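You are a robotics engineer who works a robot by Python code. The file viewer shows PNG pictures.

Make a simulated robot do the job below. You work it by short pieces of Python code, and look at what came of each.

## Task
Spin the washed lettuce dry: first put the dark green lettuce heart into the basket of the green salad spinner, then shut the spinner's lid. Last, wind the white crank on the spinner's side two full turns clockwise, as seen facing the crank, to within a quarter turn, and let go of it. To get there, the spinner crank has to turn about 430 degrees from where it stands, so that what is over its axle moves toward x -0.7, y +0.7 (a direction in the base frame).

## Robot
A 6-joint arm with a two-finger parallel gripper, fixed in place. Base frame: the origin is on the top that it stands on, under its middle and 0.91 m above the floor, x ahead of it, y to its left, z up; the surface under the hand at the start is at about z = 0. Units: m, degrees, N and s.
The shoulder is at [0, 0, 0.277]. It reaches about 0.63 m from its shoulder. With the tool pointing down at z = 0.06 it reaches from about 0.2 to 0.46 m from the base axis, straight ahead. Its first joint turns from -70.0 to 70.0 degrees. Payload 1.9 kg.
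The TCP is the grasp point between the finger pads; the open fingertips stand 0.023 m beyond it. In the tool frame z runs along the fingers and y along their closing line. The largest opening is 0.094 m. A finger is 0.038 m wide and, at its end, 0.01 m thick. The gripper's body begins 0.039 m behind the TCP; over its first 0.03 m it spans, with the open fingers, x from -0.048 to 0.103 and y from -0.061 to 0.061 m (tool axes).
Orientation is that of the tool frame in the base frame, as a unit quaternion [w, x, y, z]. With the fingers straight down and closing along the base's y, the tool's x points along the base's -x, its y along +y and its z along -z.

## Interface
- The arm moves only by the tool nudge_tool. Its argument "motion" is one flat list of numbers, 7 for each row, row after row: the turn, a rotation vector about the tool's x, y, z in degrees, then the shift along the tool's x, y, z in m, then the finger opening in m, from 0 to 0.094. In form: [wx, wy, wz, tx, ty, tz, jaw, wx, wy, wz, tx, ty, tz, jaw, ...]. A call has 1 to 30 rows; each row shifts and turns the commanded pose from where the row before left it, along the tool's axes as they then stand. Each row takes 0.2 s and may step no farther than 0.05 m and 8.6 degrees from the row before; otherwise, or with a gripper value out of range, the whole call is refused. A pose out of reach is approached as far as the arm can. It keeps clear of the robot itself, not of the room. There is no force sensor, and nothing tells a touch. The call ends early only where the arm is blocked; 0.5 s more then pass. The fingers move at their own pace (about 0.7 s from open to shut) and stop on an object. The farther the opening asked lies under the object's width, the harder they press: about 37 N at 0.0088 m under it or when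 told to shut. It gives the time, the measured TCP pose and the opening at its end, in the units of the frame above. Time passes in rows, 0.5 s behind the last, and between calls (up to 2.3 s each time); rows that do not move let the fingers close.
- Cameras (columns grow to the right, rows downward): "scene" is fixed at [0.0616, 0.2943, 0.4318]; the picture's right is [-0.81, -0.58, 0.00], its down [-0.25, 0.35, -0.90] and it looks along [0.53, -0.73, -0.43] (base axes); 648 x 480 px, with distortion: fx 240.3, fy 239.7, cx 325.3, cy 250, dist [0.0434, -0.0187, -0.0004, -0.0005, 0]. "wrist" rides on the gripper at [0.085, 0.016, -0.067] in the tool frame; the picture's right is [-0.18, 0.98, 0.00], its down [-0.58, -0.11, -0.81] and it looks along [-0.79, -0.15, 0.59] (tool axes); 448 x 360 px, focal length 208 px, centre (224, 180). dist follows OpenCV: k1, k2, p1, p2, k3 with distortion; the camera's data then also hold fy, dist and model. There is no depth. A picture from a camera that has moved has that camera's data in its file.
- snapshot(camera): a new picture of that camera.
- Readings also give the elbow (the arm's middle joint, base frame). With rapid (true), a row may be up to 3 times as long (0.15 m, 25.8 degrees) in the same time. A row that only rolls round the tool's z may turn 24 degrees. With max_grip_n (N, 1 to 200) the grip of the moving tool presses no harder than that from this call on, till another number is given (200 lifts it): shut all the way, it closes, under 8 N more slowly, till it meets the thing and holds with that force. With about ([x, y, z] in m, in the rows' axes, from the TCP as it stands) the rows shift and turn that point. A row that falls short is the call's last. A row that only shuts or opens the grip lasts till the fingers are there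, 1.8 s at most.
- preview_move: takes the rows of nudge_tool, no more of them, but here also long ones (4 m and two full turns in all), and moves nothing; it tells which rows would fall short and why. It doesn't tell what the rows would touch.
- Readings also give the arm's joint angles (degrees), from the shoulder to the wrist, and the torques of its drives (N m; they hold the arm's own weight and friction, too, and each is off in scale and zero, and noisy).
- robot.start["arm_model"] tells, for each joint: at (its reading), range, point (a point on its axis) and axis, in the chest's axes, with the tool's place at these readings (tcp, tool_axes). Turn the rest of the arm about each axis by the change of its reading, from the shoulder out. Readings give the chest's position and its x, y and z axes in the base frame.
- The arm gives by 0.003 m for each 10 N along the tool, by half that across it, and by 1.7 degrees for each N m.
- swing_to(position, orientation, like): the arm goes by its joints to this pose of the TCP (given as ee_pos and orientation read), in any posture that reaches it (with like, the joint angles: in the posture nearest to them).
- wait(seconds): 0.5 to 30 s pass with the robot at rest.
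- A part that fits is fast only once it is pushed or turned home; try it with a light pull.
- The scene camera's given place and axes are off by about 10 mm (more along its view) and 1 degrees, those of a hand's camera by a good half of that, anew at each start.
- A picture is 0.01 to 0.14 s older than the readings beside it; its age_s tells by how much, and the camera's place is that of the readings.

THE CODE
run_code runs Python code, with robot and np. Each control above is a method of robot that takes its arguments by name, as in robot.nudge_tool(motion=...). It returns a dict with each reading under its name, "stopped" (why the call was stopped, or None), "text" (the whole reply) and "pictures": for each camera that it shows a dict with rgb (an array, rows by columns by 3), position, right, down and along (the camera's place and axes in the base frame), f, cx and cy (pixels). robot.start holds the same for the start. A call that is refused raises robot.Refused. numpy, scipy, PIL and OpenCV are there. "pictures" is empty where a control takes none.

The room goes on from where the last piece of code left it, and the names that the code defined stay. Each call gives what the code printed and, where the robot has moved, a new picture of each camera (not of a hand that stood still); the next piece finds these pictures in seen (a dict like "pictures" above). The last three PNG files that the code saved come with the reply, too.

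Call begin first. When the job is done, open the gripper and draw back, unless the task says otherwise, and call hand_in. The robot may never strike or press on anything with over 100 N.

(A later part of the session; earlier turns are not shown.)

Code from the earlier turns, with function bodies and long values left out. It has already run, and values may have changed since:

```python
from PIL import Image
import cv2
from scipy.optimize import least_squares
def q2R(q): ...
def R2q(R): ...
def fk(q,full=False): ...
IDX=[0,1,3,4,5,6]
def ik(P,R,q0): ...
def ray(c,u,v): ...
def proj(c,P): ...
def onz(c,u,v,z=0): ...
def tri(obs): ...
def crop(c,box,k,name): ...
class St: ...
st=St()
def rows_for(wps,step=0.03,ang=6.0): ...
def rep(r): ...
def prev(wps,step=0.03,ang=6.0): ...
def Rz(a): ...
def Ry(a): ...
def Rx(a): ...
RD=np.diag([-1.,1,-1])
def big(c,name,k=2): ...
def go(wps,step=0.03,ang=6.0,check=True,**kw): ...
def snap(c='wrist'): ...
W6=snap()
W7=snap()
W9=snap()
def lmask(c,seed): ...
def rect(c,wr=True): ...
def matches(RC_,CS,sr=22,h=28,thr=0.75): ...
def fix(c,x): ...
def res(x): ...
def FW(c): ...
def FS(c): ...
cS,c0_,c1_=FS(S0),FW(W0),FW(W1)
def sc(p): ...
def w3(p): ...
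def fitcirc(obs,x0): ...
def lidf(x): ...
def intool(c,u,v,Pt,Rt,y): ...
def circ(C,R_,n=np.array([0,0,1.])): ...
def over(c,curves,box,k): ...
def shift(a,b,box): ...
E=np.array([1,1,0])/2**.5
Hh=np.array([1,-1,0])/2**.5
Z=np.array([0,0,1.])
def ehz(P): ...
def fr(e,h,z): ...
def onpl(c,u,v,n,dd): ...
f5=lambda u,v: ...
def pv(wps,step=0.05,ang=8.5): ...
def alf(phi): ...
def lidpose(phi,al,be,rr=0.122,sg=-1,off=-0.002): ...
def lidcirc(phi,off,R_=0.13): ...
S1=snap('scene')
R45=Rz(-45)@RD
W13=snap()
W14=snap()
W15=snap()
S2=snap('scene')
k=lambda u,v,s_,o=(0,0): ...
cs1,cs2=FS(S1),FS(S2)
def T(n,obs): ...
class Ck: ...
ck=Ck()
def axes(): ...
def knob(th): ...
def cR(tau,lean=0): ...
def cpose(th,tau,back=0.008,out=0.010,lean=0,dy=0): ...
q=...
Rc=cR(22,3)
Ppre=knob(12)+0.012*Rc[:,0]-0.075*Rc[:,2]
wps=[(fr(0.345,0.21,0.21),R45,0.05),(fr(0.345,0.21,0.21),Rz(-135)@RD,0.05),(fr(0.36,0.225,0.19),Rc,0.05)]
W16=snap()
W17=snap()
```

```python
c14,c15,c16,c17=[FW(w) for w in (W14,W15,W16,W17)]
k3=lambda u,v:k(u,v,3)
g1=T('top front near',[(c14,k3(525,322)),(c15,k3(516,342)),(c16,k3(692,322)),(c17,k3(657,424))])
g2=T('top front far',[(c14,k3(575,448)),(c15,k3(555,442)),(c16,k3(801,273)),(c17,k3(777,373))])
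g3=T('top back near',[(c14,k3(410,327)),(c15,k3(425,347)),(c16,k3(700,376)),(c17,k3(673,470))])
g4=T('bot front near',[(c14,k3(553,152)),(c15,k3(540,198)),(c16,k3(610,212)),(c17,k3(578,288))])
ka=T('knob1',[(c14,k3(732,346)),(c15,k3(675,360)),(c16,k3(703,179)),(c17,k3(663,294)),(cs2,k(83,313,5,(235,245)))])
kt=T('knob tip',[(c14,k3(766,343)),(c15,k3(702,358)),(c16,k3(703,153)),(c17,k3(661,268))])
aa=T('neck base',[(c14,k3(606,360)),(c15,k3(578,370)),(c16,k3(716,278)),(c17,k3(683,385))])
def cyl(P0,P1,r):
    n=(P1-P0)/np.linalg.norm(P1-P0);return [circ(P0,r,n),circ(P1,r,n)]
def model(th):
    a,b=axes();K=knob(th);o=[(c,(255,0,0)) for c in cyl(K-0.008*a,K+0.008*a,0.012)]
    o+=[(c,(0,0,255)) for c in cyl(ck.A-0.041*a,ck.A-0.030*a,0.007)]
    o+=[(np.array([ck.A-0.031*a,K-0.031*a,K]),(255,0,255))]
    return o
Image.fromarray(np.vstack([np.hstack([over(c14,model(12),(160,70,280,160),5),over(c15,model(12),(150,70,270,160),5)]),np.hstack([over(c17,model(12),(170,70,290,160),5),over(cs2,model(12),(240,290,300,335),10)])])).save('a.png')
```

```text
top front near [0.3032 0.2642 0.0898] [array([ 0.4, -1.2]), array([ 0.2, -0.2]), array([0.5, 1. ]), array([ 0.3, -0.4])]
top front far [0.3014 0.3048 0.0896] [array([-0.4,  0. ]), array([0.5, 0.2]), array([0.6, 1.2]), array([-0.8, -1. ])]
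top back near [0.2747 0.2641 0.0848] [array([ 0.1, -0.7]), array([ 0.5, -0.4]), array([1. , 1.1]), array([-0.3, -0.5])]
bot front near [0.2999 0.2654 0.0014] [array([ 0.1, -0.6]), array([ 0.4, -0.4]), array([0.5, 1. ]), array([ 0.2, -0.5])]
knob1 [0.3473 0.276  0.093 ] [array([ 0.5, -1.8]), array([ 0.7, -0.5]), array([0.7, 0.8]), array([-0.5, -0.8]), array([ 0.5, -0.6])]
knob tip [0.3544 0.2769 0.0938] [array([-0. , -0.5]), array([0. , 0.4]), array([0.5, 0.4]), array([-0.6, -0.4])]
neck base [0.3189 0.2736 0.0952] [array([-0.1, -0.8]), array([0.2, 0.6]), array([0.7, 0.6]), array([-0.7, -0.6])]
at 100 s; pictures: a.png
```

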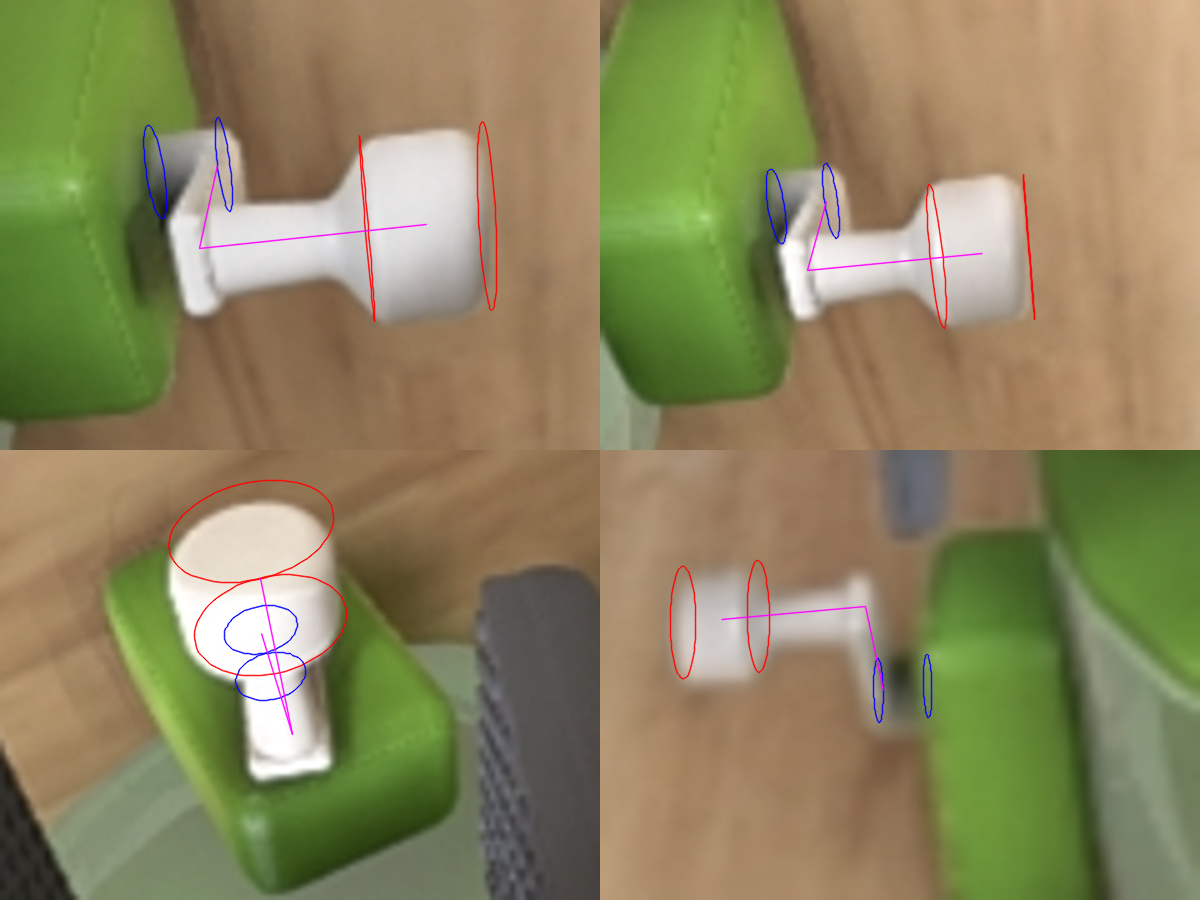

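```python
ck.A=fr(0.347,0.2865,0.064);ck.r=0.0305
def khull(c,K):
    a,b=axes();P=np.vstack([circ(K-0.007*a,0.0122,a),circ(K+0.005*a,0.0122,a),circ(K+0.0072*a,0.0105,a)])
    return cv2.convexHull(proj(c,P).astype(np.float32))[:,0]
from scipy.ndimage import map_coordinates
def findknob(w,K0,rng=0.012):
    c=FW(w);a,b=axes();im=w['rgb'].astype(float);wh=cv2.GaussianBlur(im.min(2)-0.8*(im.max(2)-im.min(2)),(0,0),0.7)
    def score(d):
        K=K0+d[0]*b+d[1]*Z;h=khull(c,K);m=h.mean(0);t=np.roll(h,-1,0)-h;L=np.linalg.norm(t,axis=1)
        sarc=np.r_[0,np.cumsum(L)];ss=np.linspace(0,sarc[-1],90,endpoint=False);hh=np.vstack([h,h[:1]])
        p=np.c_[np.interp(ss,sarc,hh[:,0]),np.interp(ss,sarc,hh[:,1])];n=p-m;n/=np.linalg.norm(n,axis=1)[:,None];u=n[:,1]<0.5
        f=lambda q_:map_coordinates(wh,[q_[:,1],q_[:,0]],order=1,mode='nearest')
        return np.mean(np.clip(f(p-1.5*n)-f(p+1.5*n),-40,70)[u])+0.25*np.mean(f(p-6*n))
    best=max(((score(d),d) for d in [(x,y) for x in np.arange(-rng,rng+1e-4,0.001) for y in np.arange(-rng,rng+1e-4,0.001)]))
    d0=best[1];best=max(((score(d),d) for d in [(d0[0]+x,d0[1]+y) for x in np.arange(-.001,.0011,0.00025) for y in np.arange(-.001,.0011,0.00025)]))
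    return K0+best[1][0]*b+best[1][1]*Z,best[0]
LOG=[]
def look(thx,show=True):
    w=snap();K,sc_=findknob(w,knob(thx));a,b=axes();d=K-ck.A
    th=np.degrees(np.arctan2(-d@b,d[2]));th=thx+(th-thx+180)%360-180
    Pm=np.array(st.last['ee_pos']);Rm=q2R(st.last['orientation']);kt=Rm.T@(K-Pm)
    print('  knob theta %.1f r %.1f score %.0f in tool'%(th,np.hypot(d@b,d[2])*1000,sc_),np.round(kt*1000,1),'ehz',ehz(K))
    c=FW(w);im=over(c,[(np.array([g1,g4]),(255,255,0)),(np.array([g1,g2]),(255,255,0))],(140,50,310,220),3)
    cv2.polylines(im,[np.round((khull(c,K)-[140,50]+.5)*3-.5).astype(np.int32)],True,(255,0,0),1,cv2.LINE_AA)
    sc2=np.array(Image.fromarray(snap('scene')['rgb']).crop((205,265,307,367)).resize((510,510),Image.BICUBIC))
    LOG.append(dict(th=th,K=K,kt=kt,im=im,sc=sc2,w=w));return th,K,kt
def sheet(n,name='a.png'):
    L=LOG[-n:];Image.fromarray(np.vstack([np.hstack([l['im'] for l in L]),np.hstack([l['sc'] for l in L])])).save(name)
def cp(th,back,dy=0): return cpose(th,22,back=back,out=0.011,lean=3,dy=dy)
look(20)
go([(*cp(20,0.04),0.045)],step=0.012);look(20)
go([(*cp(20,0.010),0.045)],step=0.008);look(20)
sheet(3)
```

```text
knob theta 21.7 r 33.0 score 122 in tool [-12.4  -1.6  71.2] ehz [0.3477 0.2743 0.0947]
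t 101.0 pos [0.4385, 0.0712, 0.1274] err mm [-2.6  0.9 -1.8] deg [-0.1  0.3  0.4] g 0.0456 q [-17.0, 62.8, 0.0, 60.3, -43.5, 62.5, 154.2] tau [0.16, -11.1, 0.01, -1.95, -0.19, -0.15, 0.0] stopped None
  knob theta 24.3 r 32.0 score 119 in tool [-9.8  0.5 37.7] ehz [0.3478 0.2733 0.0932]
t 102.3 pos [0.4448, 0.0631, 0.1007] err mm [-2.5  2.2 -0.7] deg [0.  0.  0.4] g 0.0456 q [-15.6, 67.6, 0.0, 57.8, -43.4, 59.4, 155.3] tau [0.07, -10.93, -0.07, -1.89, -0.23, -0.14, 0.01] stopped None
  knob theta 23.8 r 30.2 score 96 in tool [-10.6   1.3  10.8] ehz [0.3477 0.2743 0.0917]
at 102 s; pictures: scene, wrist, a.png
```

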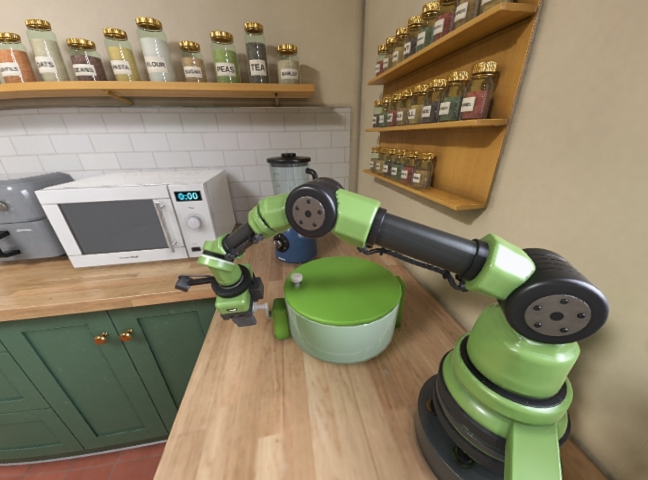

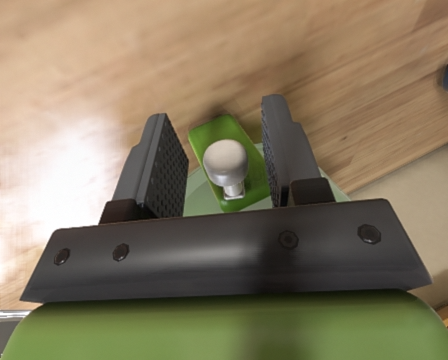

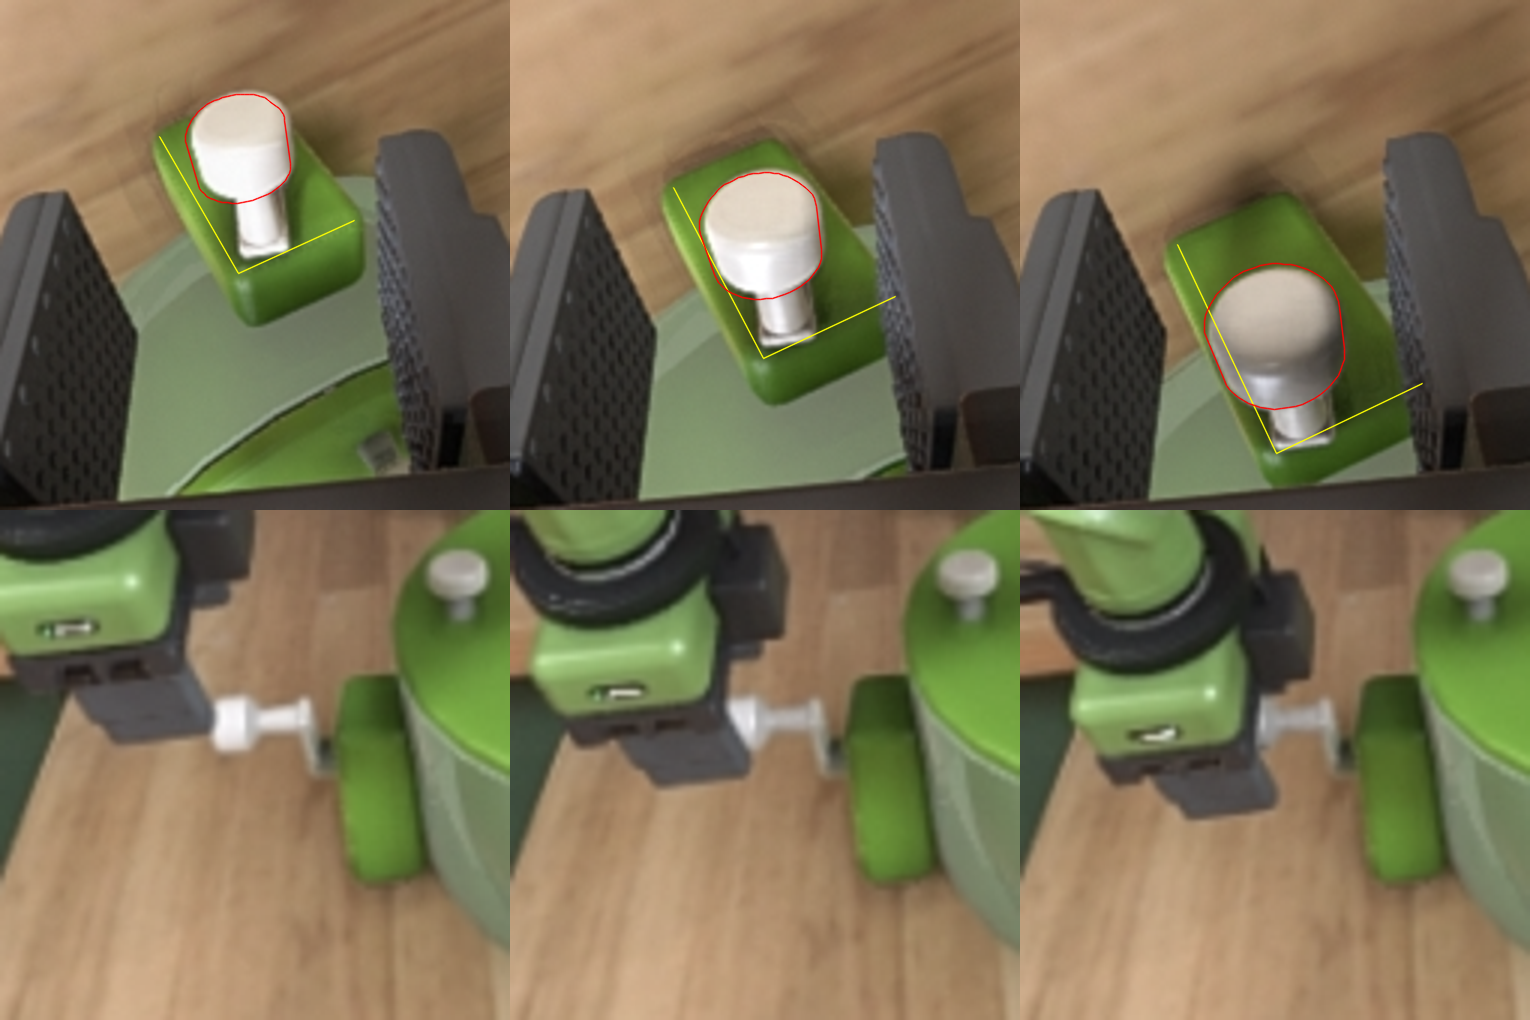

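```python
TH0=22.0
go([(*cp(22,0.011,dy=0.002),0.03)]*2)
go([(st.P,st.R,0.0)],max_grip_n=2);r=robot.wait(seconds=1);rep(r);look(22)
go([(*cp(t,0.011),0.0) for t in (26,30,34,38,42,46)]);look(46)
go([(*cp(t,0.011),0.0) for t in (50,54,58,62,66,70)]);look(70)
sheet(3)
```

```text
t 103.2 pos [0.4454, 0.0617, 0.1008] err mm [-2.3  1.2 -1.9] deg [0.  0.  0.4] g 0.0296 q [-15.5, 67.5, 0.0, 57.7, -43.3, 59.5, 155.0] tau [-0.27, -11.49, -0.04, -1.96, -0.21, -0.06, -0.04] stopped None
t 104.5 pos [0.4455, 0.0616, 0.101] err mm [-2.2  1.1 -1.7] deg [0.  0.  0.4] g 0.0237 q [-15.5, 67.5, 0.0, 57.7, -43.4, 59.5, 155.0] tau [-0.17, -11.35, -0.02, -1.99, -0.18, -0.06, -0.05] stopped None
t 105.5 pos [0.4455, 0.0616, 0.101] err mm [-2.2  1.1 -1.7] deg [0.  0.  0.4] g 0.0238 q [-15.5, 67.5, 0.0, 57.7, -43.4, 59.5, 155.0] tau [-0.27, -11.57, -0.12, -2.08, -0.2, -0.07, -0.04] stopped None
  knob theta 21.7 r 32.9 score 63 in tool [-10.3   0.8   7.8] ehz [0.3477 0.2743 0.0945]
t 107.3 pos [0.4387, 0.0711, 0.0939] err mm [-0.8  1.3 -0.9] deg [-0.3 -0.1  0.5] g 0.0237 q [-17.0, 67.4, 0.0, 60.3, -44.2, 57.6, 158.7] tau [-0.94, -9.91, -0.11, -2.08, -0.03, -0.07, -0.03] stopped None
  knob theta 44.0 r 31.6 score 65 in tool [-11.4   2.2   9.3] ehz [0.3483 0.2646 0.0867]
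t 108.9 pos [0.4349, 0.0763, 0.084] err mm [-0.1  1.5 -0.1] deg [-0.2  0.1  0.5] g 0.0236 q [-17.9, 68.3, 0.0, 61.5, -44.5, 55.8, 161.5] tau [-0.57, -10.24, -0.06, -2.03, -0.09, -0.09, 0.02] stopped None
  knob theta 72.2 r 31.7 score 56 in tool [-11.8  -0.7  11.6] ehz [0.3488 0.2564 0.0737]
at 109 s; pictures: scene, wrist, a.png
```

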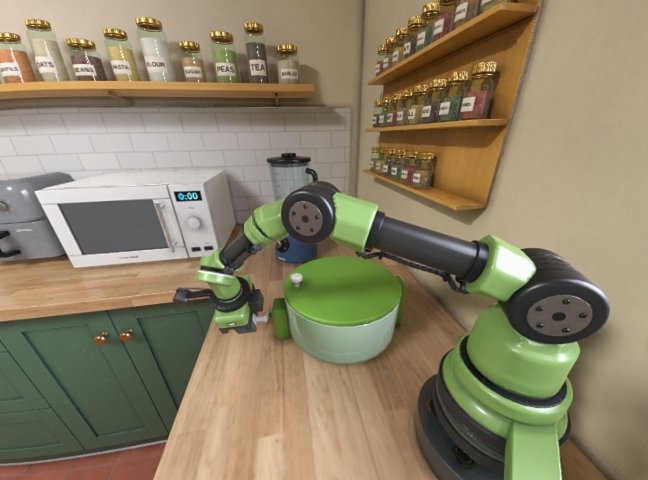

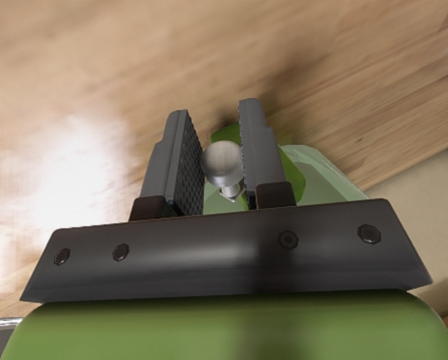

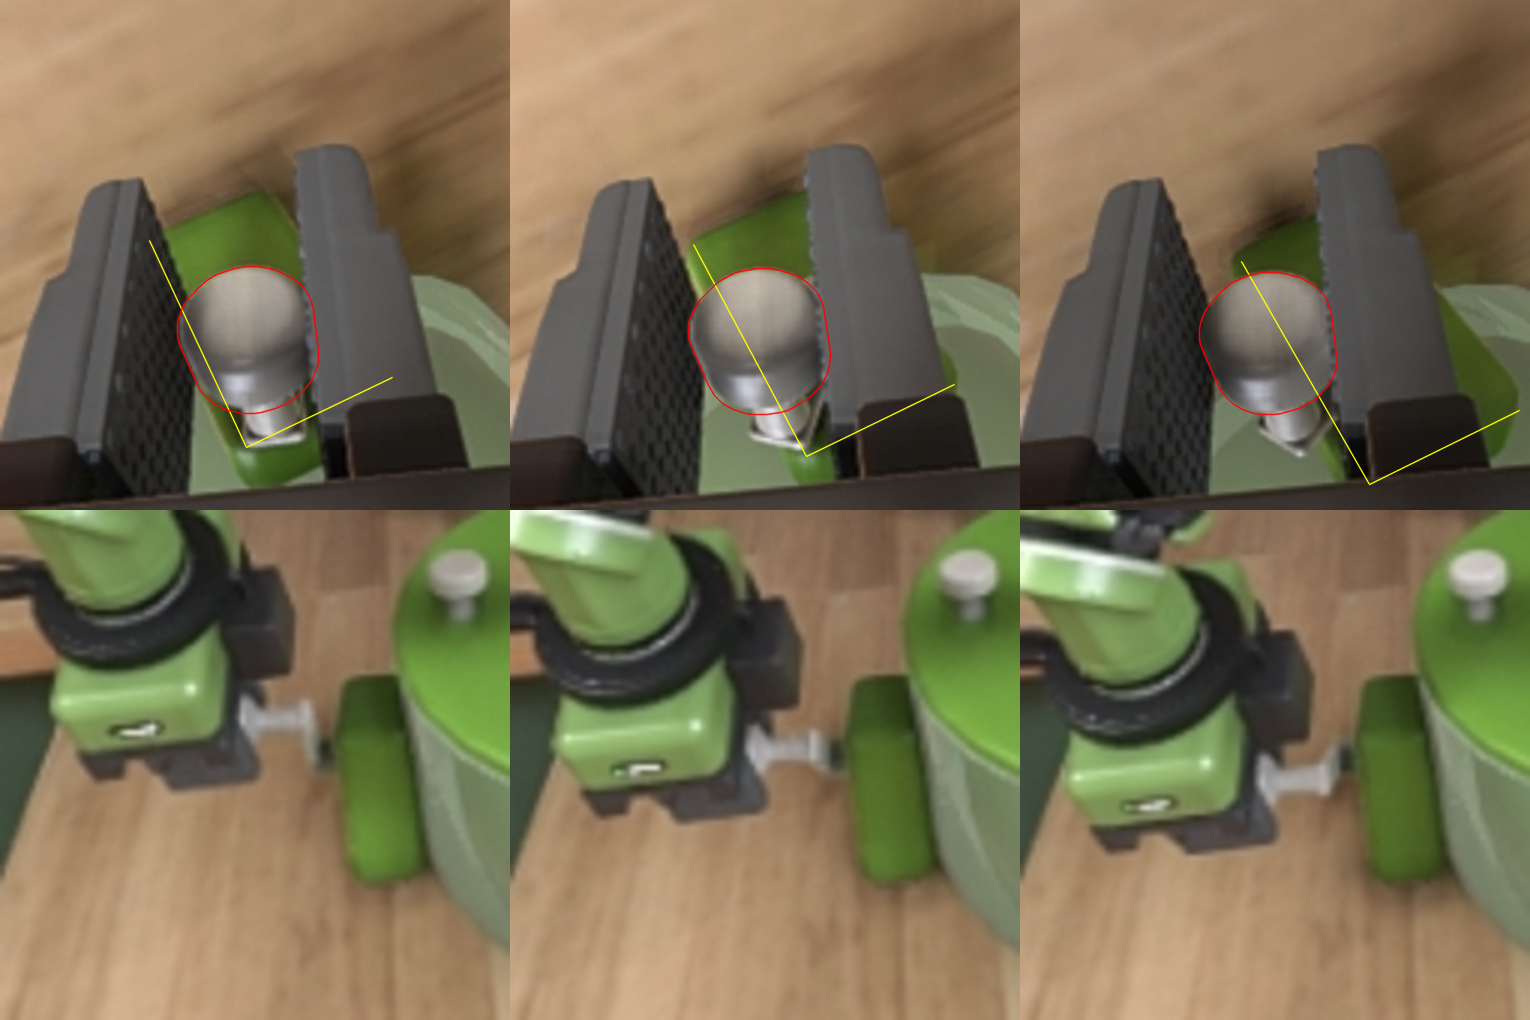

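```python
go([(*cp(t,0.011),0.0) for t in (74,78,82,86,90)]);look(90)
go([(*cp(t,0.011),0.0) for t in (94,98,102,106,110)]);look(110)
go([(*cp(t,0.011),0.0) for t in (114,118,122)]);look(122)
sheet(3)
```

```text
t 110.3 pos [0.4344, 0.0777, 0.0721] err mm [ 0.6  1.5 -1.6] deg [-0.3 -0.2  0.4] g 0.0237 q [-18.1, 69.9, 0.0, 61.5, -44.8, 54.1, 163.2] tau [0.85, -9.47, -0.04, -1.02, -0.15, 0.24, -0.06] stopped None
  knob theta 80.7 r 33.9 score 53 in tool [-12.8   0.4   3.7] ehz [0.349  0.2531 0.0695]
t 111.7 pos [0.4323, 0.0759, 0.0633] err mm [-2.7  1.1  0.1] deg [-0.2 -0.1  0.3] g 0.0237 q [-18.1, 71.4, 0.0, 61.1, -45.0, 53.1, 164.3] tau [1.48, -9.25, 0.07, -1.42, -0.16, 0.29, -0.08] stopped None
  knob theta 98.2 r 34.8 score 50 in tool [-10.   -0.9   4.7] ehz [0.3491 0.2522 0.0591]
t 112.8 pos [0.436, 0.0753, 0.056] err mm [-0.9  2.6 -1.5] deg [-0.1 -0.   0.2] g 0.0239 q [-17.6, 73.0, 0.0, 59.4, -44.7, 53.1, 163.8] tau [0.54, -10.32, 0.05, -1.81, -0.22, 0.03, -0.06] stopped None
  knob theta 111.1 r 33.1 score 46 in tool [-12.4  -0.2   4.8] ehz [0.3489 0.2557 0.0521]
at 113 s; pictures: scene, wrist, a.png
```

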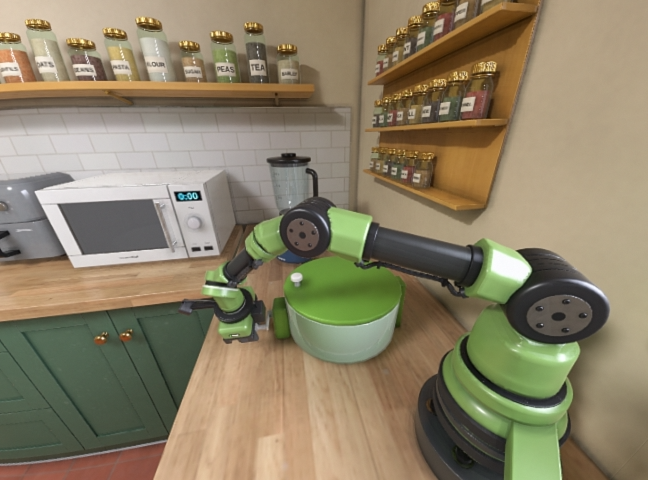

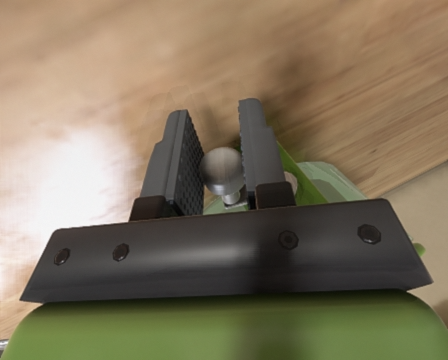

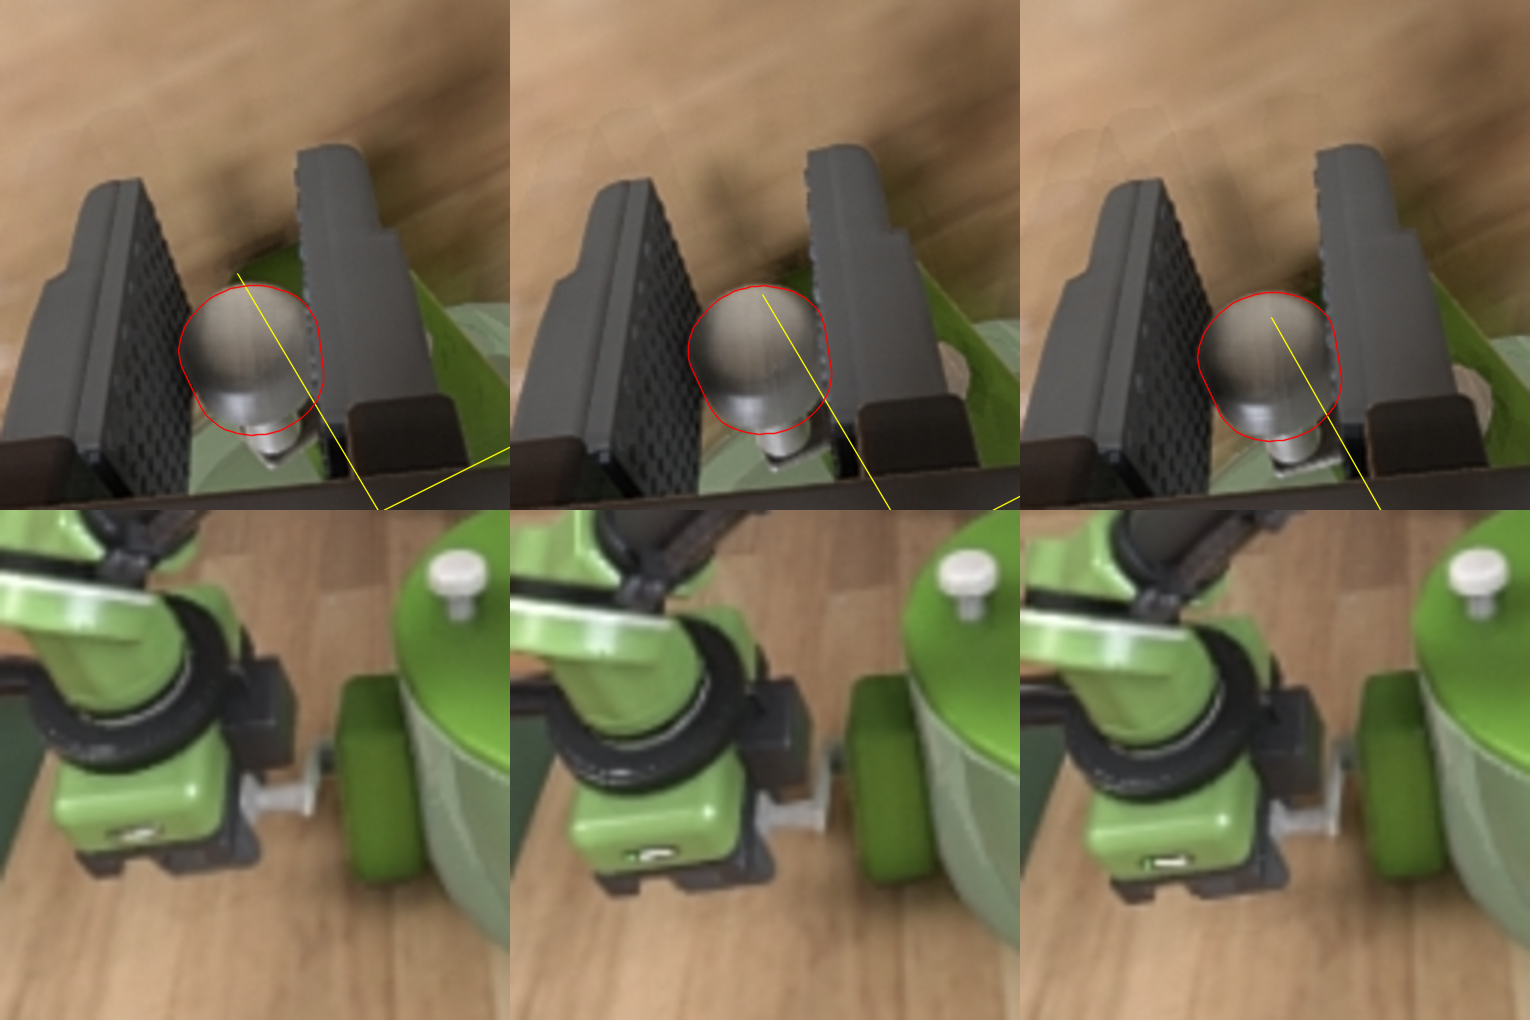

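```python
go([(st.P,st.R,0.04)]*3);r=robot.wait(seconds=1.5);rep(r)
ck.A=fr(0.347,0.289,0.060);ck.r=0.035
look(103)
go([(*cp(103,0.035),0.06)],step=0.008);r=robot.wait(seconds=1);st.last=r;look(103)
go([(*cp(103,0.045,dy=0.012),0.075)],step=0.008);r=robot.wait(seconds=1);st.last=r;look(103)
sheet(3);big(LOG[-1]['w'],'b.png',3)
```

```text
t 113.7 pos [0.436, 0.0753, 0.0559] err mm [-0.9  2.6 -1.6] deg [-0.1 -0.   0.2] g 0.0396 q [-17.6, 73.0, 0.0, 59.4, -44.7, 53.1, 163.8] tau [-0.27, -11.62, 0.05, -2.03, -0.19, -0.04, -0.04] stopped None
t 115.2 pos [0.4361, 0.0753, 0.0559] err mm [-0.8  2.6 -1.6] deg [-0.1 -0.   0.2] g 0.0396 q [-17.6, 73.0, 0.0, 59.4, -44.7, 53.1, 163.8] tau [-0.29, -11.52, 0.04, -1.88, -0.2, -0.02, -0.06] stopped None
  knob theta 104.1 r 34.4 score 76 in tool [-12.3  -0.4   5.1] ehz [0.349  0.2557 0.0516]
t 116.6 pos [0.4267, 0.0856, 0.0828] err mm [-1.5  0.9 -1.2] deg [-0.1 -0.   0.2] g 0.0597 q [-19.4, 67.8, 0.0, 63.3, -44.6, 55.3, 163.8] tau [0.32, -11.62, -0.09, -2.08, -0.13, 0.04, -0.08] stopped None
  knob theta 97.2 r 35.1 score 116 in tool [-10.7   2.3  30.9] ehz [0.3491 0.2542 0.0556]
t 118.6 pos [0.4319, 0.0808, 0.096] err mm [-1.6  1.3 -1.8] deg [-0.1 -0.   0.2] g 0.0745 q [-18.6, 66.3, 0.0, 62.6, -44.2, 57.2, 161.0] tau [0.25, -12.01, 0.03, -1.83, -0.27, -0.11, -0.01] stopped None
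  knob theta 98.4 r 35.2 score 117 in tool [-10.8  -9.3  41.1] ehz [0.3491 0.2542 0.0549]
at 120 s; pictures: scene, wrist, a.png, b.png
```

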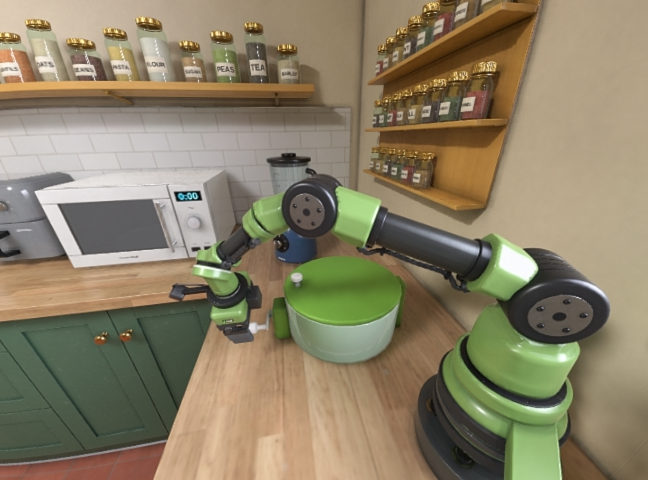

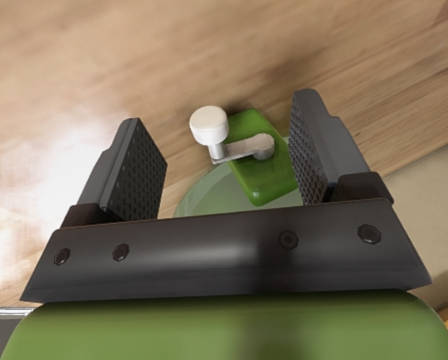

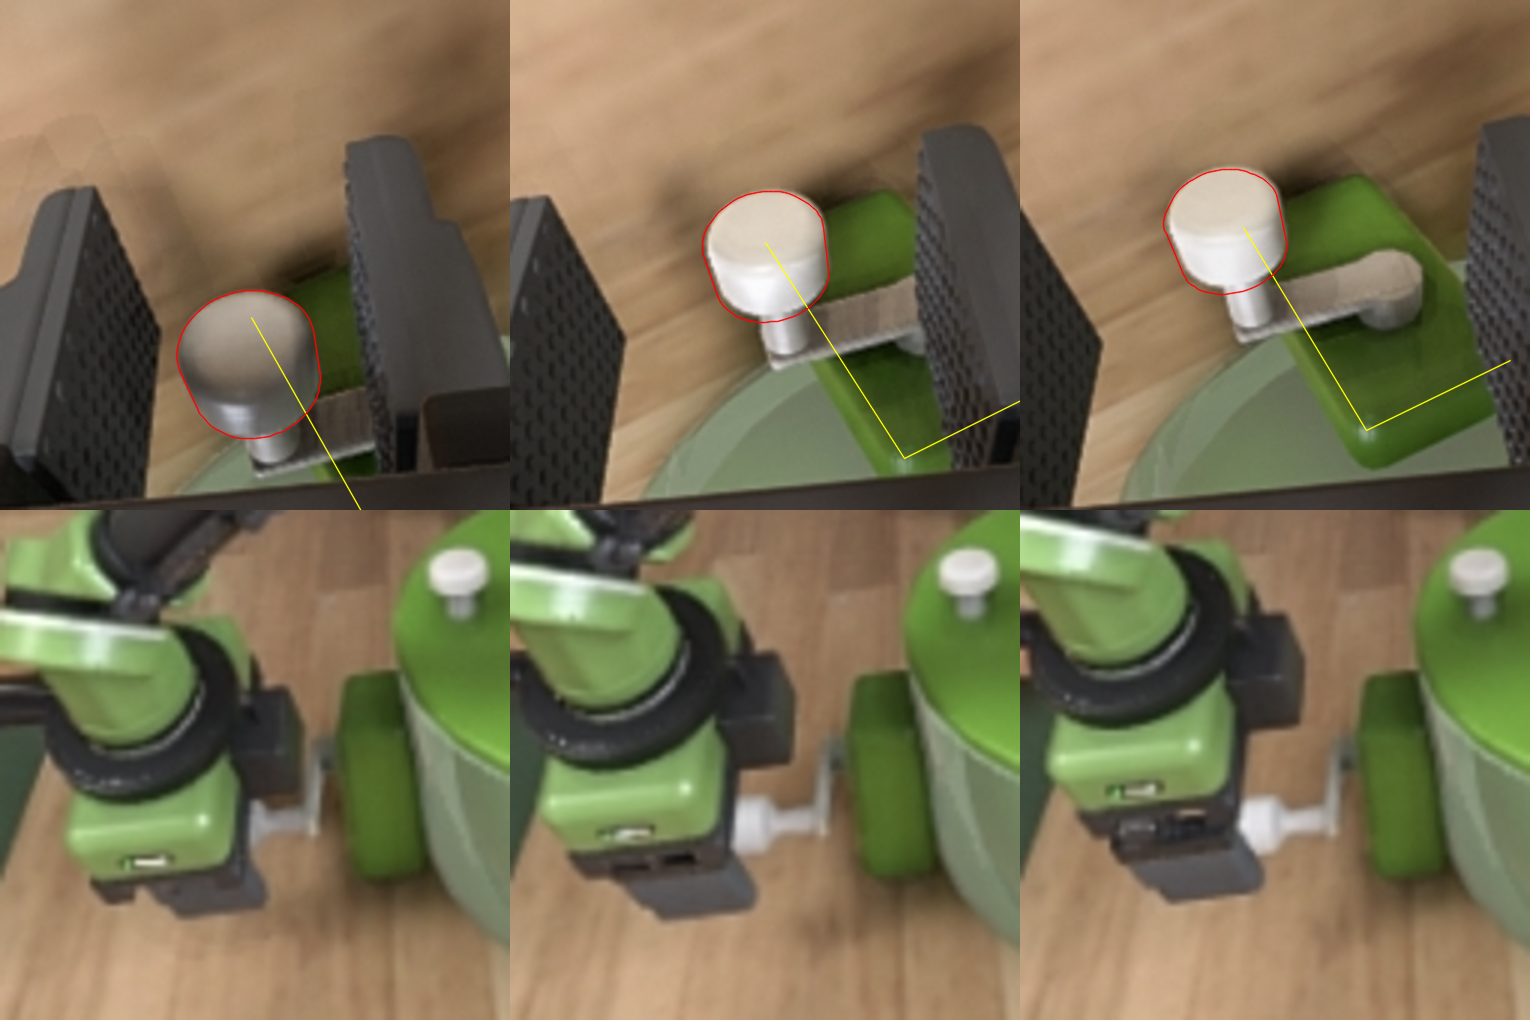

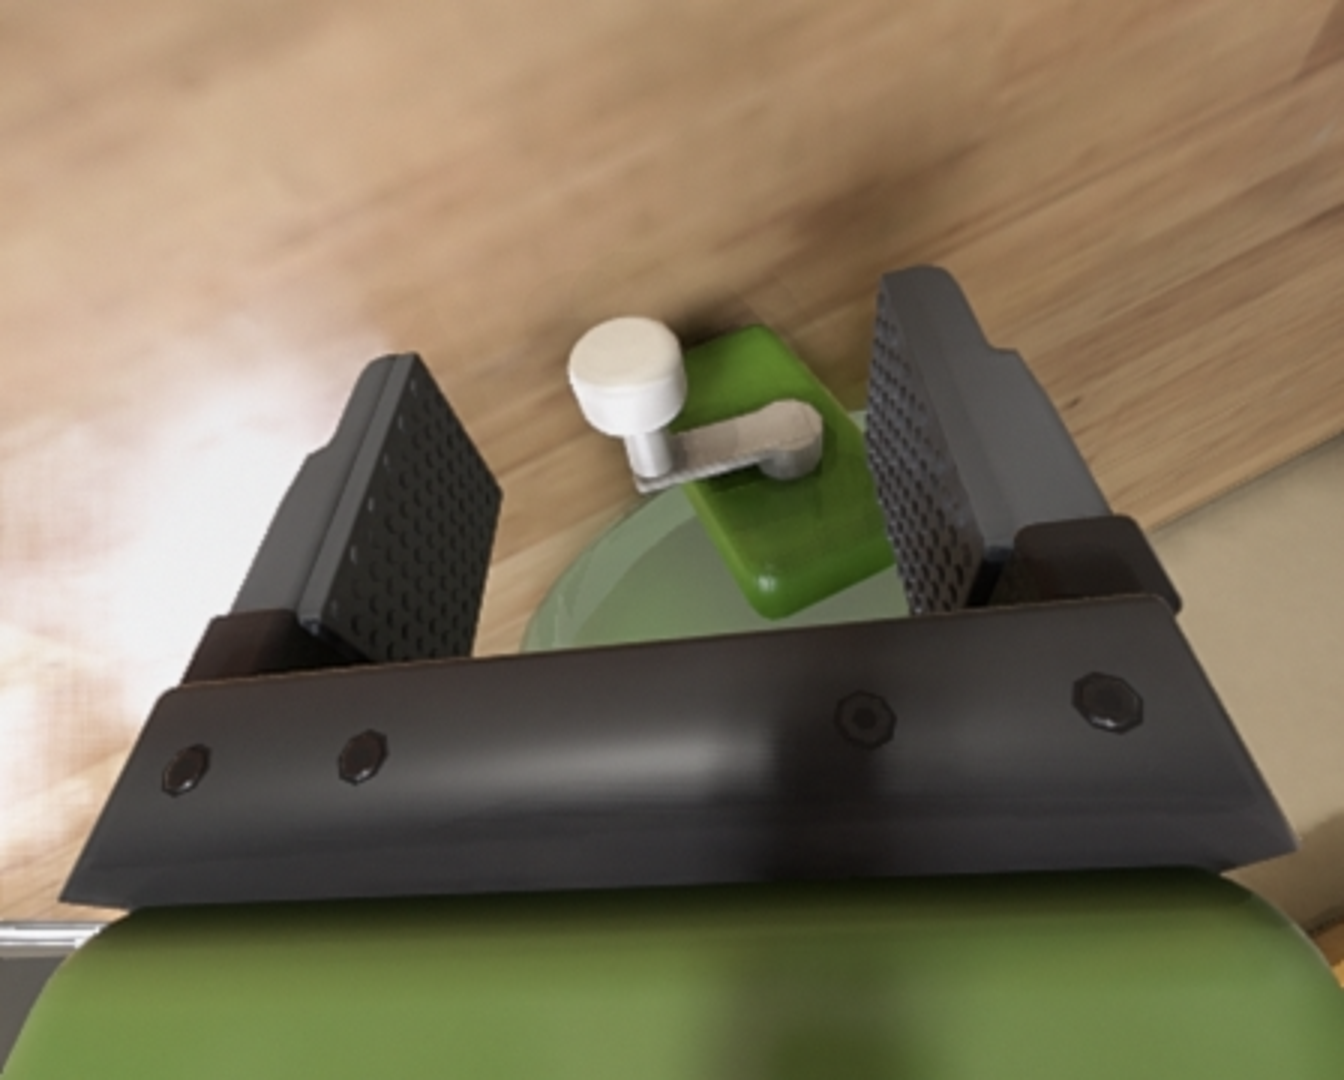

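```python
a_,b_=axes();cw=FW(LOG[-1]['w'])
Kt,e=tri([(FW(l['w']),*proj(FW(l['w']),l['K'])[0]) for l in LOG[-3:]]);print('knob tri',ehz(Kt),e)
for da in (-0.029,-0.031):
    dd=(ck.A+da*a_)@a_
    hub=onpl(cw,*k3(790,423),a_,dd);nb=onpl(cw,*k3(654,463),a_,dd)
    print(da,'hub',ehz(hub-da*a_),'neck',ehz(nb-da*a_),np.linalg.norm(hub-nb),np.degrees(np.arctan2(-(nb-hub)@b_,(nb-hub)[2])))
Image.fromarray(np.hstack([over(cw,model(100),(170,90,310,215),5),over(FS(snap('scene')),model(100),(240,290,310,352),10)[:620].repeat(1,0)[:625] if False else np.zeros((625,1,3),np.uint8)])).save('a.png')
```

```text
knob tri [0.3398 0.2559 0.0451] [array([-0.4,  0.7]), array([-0.8, -1. ]), array([1.1, 0.4])]
-0.029 hub [0.3469 0.2901 0.061 ] neck [0.3491 0.2549 0.0546] 0.03586589674971807 100.33481394143244
-0.031 hub [0.3469 0.2909 0.0593] neck [0.3491 0.2551 0.0528] 0.03646818555397961 100.33481394143244
at 120 s; pictures: a.png
```

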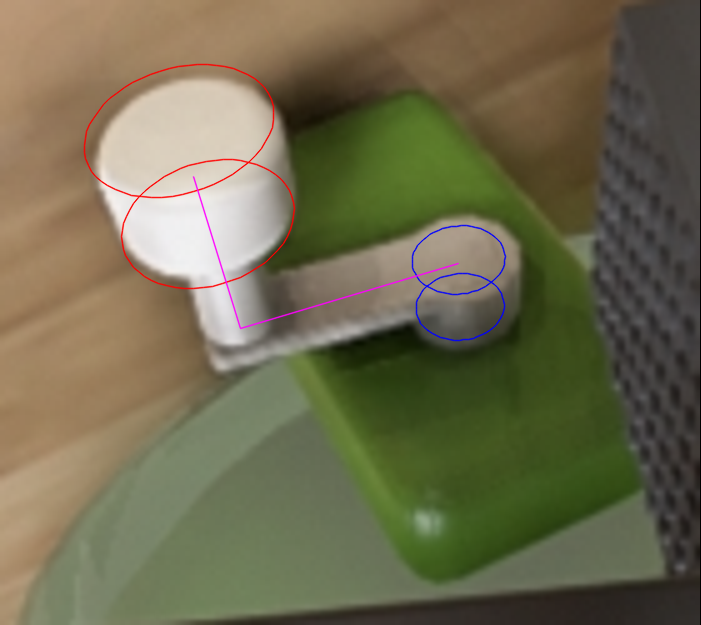

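```python
ck.A=fr(0.346,0.290,0.060);ck.r=0.0355
def cp(th,back,dy=0): return cpose(th,22,back=back,out=0.012,lean=3,dy=dy)
go([(*cp(100,0.035),0.045),(*cp(100,0.0155),0.034)],step=0.008)
def settle():
    # take out the arm's standing error once
    e=np.array(st.last['ee_pos'])-st.P;return e
go([(st.P,st.R,0.0)],max_grip_n=2);r=robot.wait(seconds=0.7);rep(r);look(100)
go([(*cp(t,0.0155),0.0) for t in np.arange(104,129,4)]);look(128)
go([(*cp(t,0.0155),0.0) for t in np.arange(132,153,4)]);look(152)
sheet(3)
```

```text
t 121.2 pos [0.4303, 0.0788, 0.0671] err mm [-2.2  0.4 -0.5] deg [-0.1 -0.   0.1] g 0.0529 q [-18.5, 70.6, 0.0, 61.7, -44.9, 53.7, 164.4] tau [-0.23, -10.97, -0.06, -2.16, -0.16, 0.04, -0.11] stopped None
t 123.9 pos [0.4304, 0.0789, 0.0672] err mm [-2.1  0.5 -0.4] deg [-0.1  0.1  0.4] g 0.0236 q [-18.5, 70.6, 0.0, 61.6, -44.7, 53.7, 164.1] tau [-0.74, -10.0, -0.1, -1.73, 0.06, -0.04, -0.06] stopped None
t 124.6 pos [0.4304, 0.0789, 0.0672] err mm [-2.1  0.5 -0.4] deg [-0.1  0.1  0.4] g 0.0236 q [-18.5, 70.6, 0.0, 61.6, -44.7, 53.7, 164.1] tau [-0.67, -10.09, 0.0, -1.61, 0.01, -0.02, -0.02] stopped None
  knob theta 99.7 r 36.5 score 59 in tool [-10.8   0.7  15.3] ehz [0.3482 0.2541 0.0538]
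t 126.4 pos [0.4363, 0.0737, 0.0508] err mm [-0.8  0.5 -1.1] deg [-0.3  0.2  0.4] g 0.0236 q [-17.5, 74.7, 0.0, 57.0, -44.7, 54.0, 162.9] tau [0.02, -11.44, -0.02, -2.42, -0.25, -0.29, -0.09] stopped None
  knob theta 122.6 r 35.0 score 52 in tool [-11.9   0.9  11.5] ehz [0.3478 0.2606 0.0411]
t 128.0 pos [0.4426, 0.0662, 0.0423] err mm [-2.   1.5 -0.1] deg [-0.1  0.1  0.2] g 0.0238 q [-16.2, 77.1, 0.0, 53.9, -44.3, 53.8, 161.3] tau [2.21, -10.92, 0.04, -1.35, -0.4, 0.24, -0.14] stopped None
  knob theta 141.8 r 32.2 score 46 in tool [-11.8   1.5   9.5] ehz [0.3472 0.2701 0.0347]
at 128 s; pictures: scene, wrist, a.png
```

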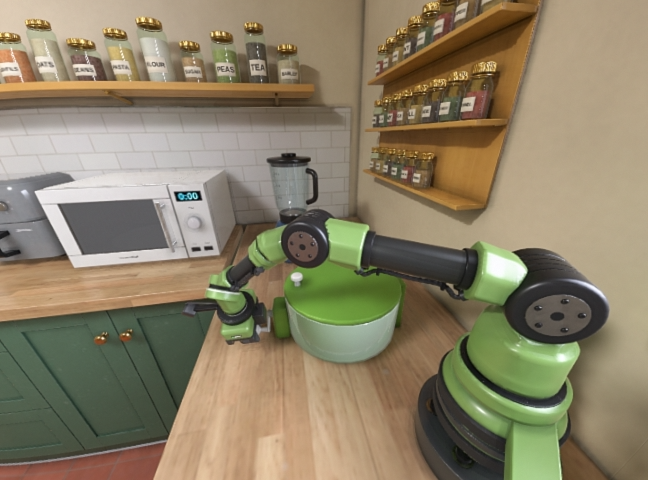

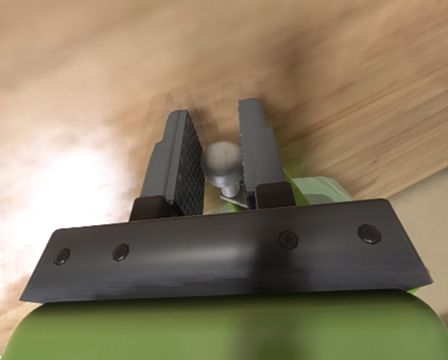

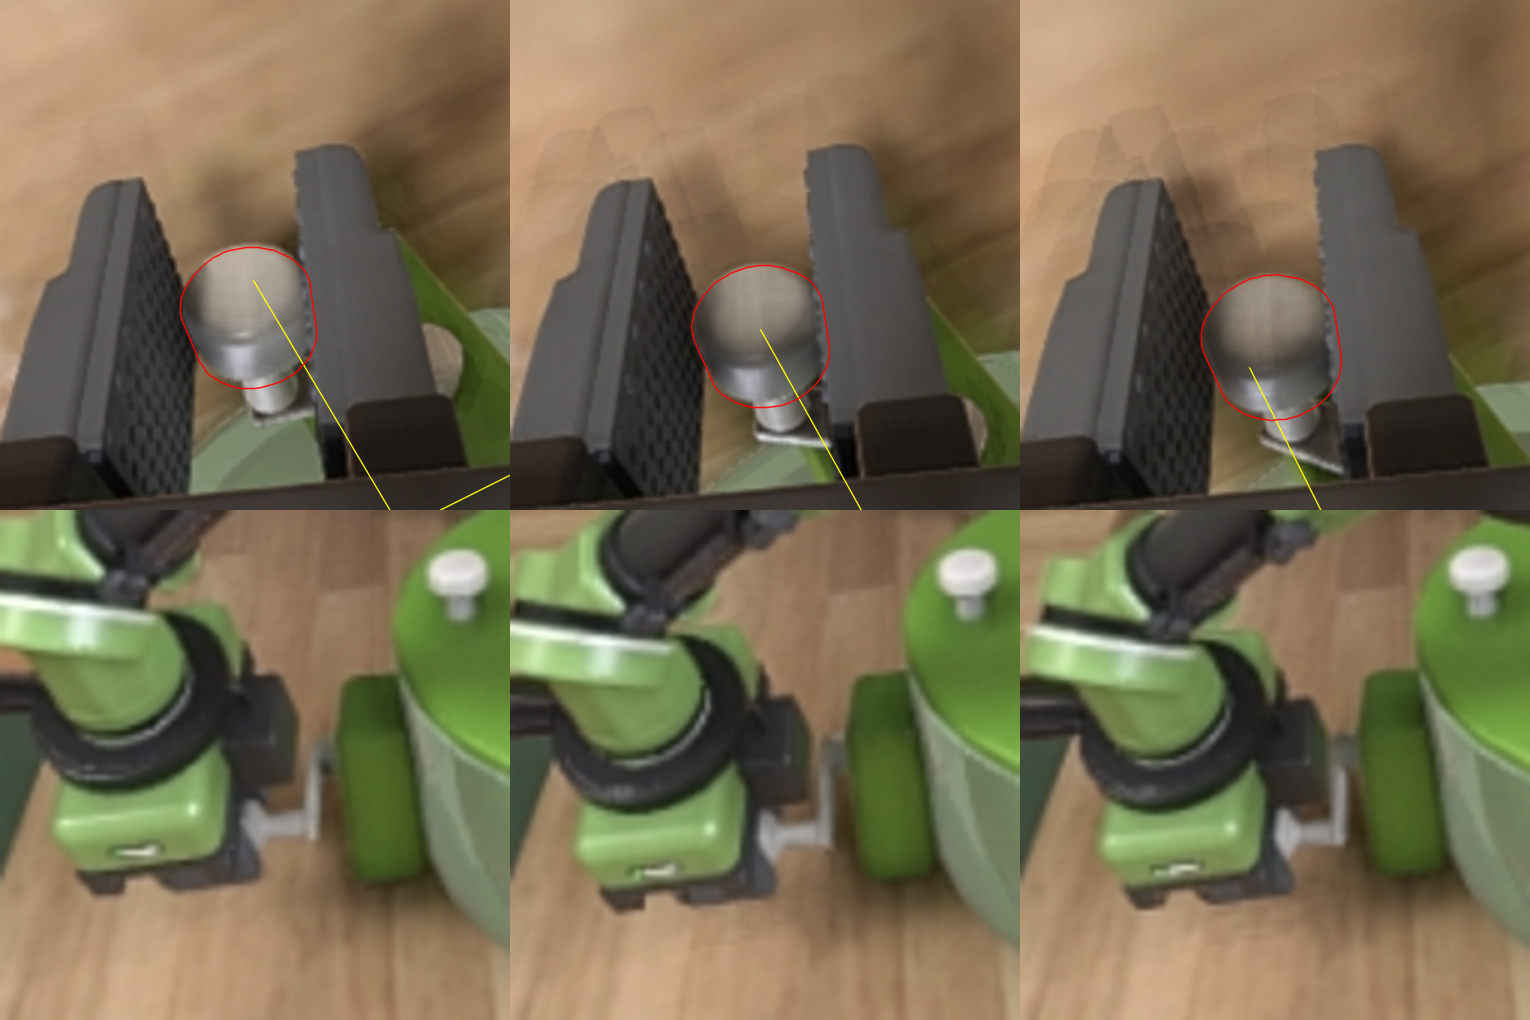

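```python
go([(st.P,st.R,0.036)]*2)
go([(st.P-0.015*st.R[:,2],st.R,0.05),(*cp(140,0.05,dy=0.008),0.07)],step=0.008);r=robot.wait(seconds=1);st.last=r;look(138)
REF=LOG[5+3]['sc']   # scene crop when the axle was last measured
def gshift(sc2,ref=None):
    ref=REF if ref is None else ref
    f=lambda im:cv2.GaussianBlur(im[...,1].astype(np.float32)-im[...,0].astype(np.float32),(0,0),3)
    A,B=f(ref),f(sc2);x0,y0,x1,y1=345,290,440,400
    r_=cv2.matchTemplate(B[y0-30:y1+30,x0-30:x1+30],A[y0:y1,x0:x1],cv2.TM_CCOEFF_NORMED);_,mx,_,(px,py)=cv2.minMaxLoc(r_)
    sub=lambda l,c_,r2:0.5*(l-r2)/(l-2*c_+r2)
    dx=px-30+sub(r_[py,px-1],mx,r_[py,px+1]);dy=py-30+sub(r_[py-1,px],mx,r_[py+1,px])
    return ehz(onz(cS,281+dx/5,338+dy/5,0.005)-onz(cS,281,338,0.005))[:2]
for l in LOG: print(round(l['th']),np.round(gshift(l['sc'])*1000,1))
Image.fromarray(over(FW(LOG[-1]['w']),model(138),(160,70,320,215),6)).save('a.png')
```

```text
t 128.7 pos [0.4426, 0.0659, 0.0422] err mm [-2.   1.2 -0.2] deg [0.  0.1 0.2] g 0.0356 q [-16.2, 77.1, 0.0, 53.9, -44.3, 53.8, 161.3] tau [-0.44, -11.94, -0.05, -1.96, -0.2, 0.0, -0.07] stopped None
t 130.5 pos [0.4374, 0.0764, 0.0811] err mm [-0.8  1.8 -0.4] deg [ 0.1 -0.1  0.3] g 0.0697 q [-17.7, 69.5, 0.0, 59.7, -44.2, 56.3, 160.7] tau [0.18, -11.62, -0.1, -2.15, -0.18, 0.03, -0.08] stopped None
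  knob theta 140.8 r 32.4 score 119 in tool [-12.8  -3.3  49.1] ehz [0.3473 0.2695 0.0349]
22 [ 1.6 -1.5]
24 [ 1.5 -1.6]
24 [ 1.4 -2.1]
22 [ 1.4 -2.1]
44 [ 1.1 -2.6]
72 [ 0.9 -2.4]
81 [ 0.6 -1.9]
98 [ 0.2 -1.9]
111 [-0. -0.]
104 [0.1 0. ]
97 [0.  0.2]
98 [ 0.2 -0.2]
100 [ 0.  -2.1]
123 [ 0.5 -0.5]
142 [-0.2  1.9]
141 [-0.1  1.7]
at 131 s; pictures: scene, wrist, a.png
```

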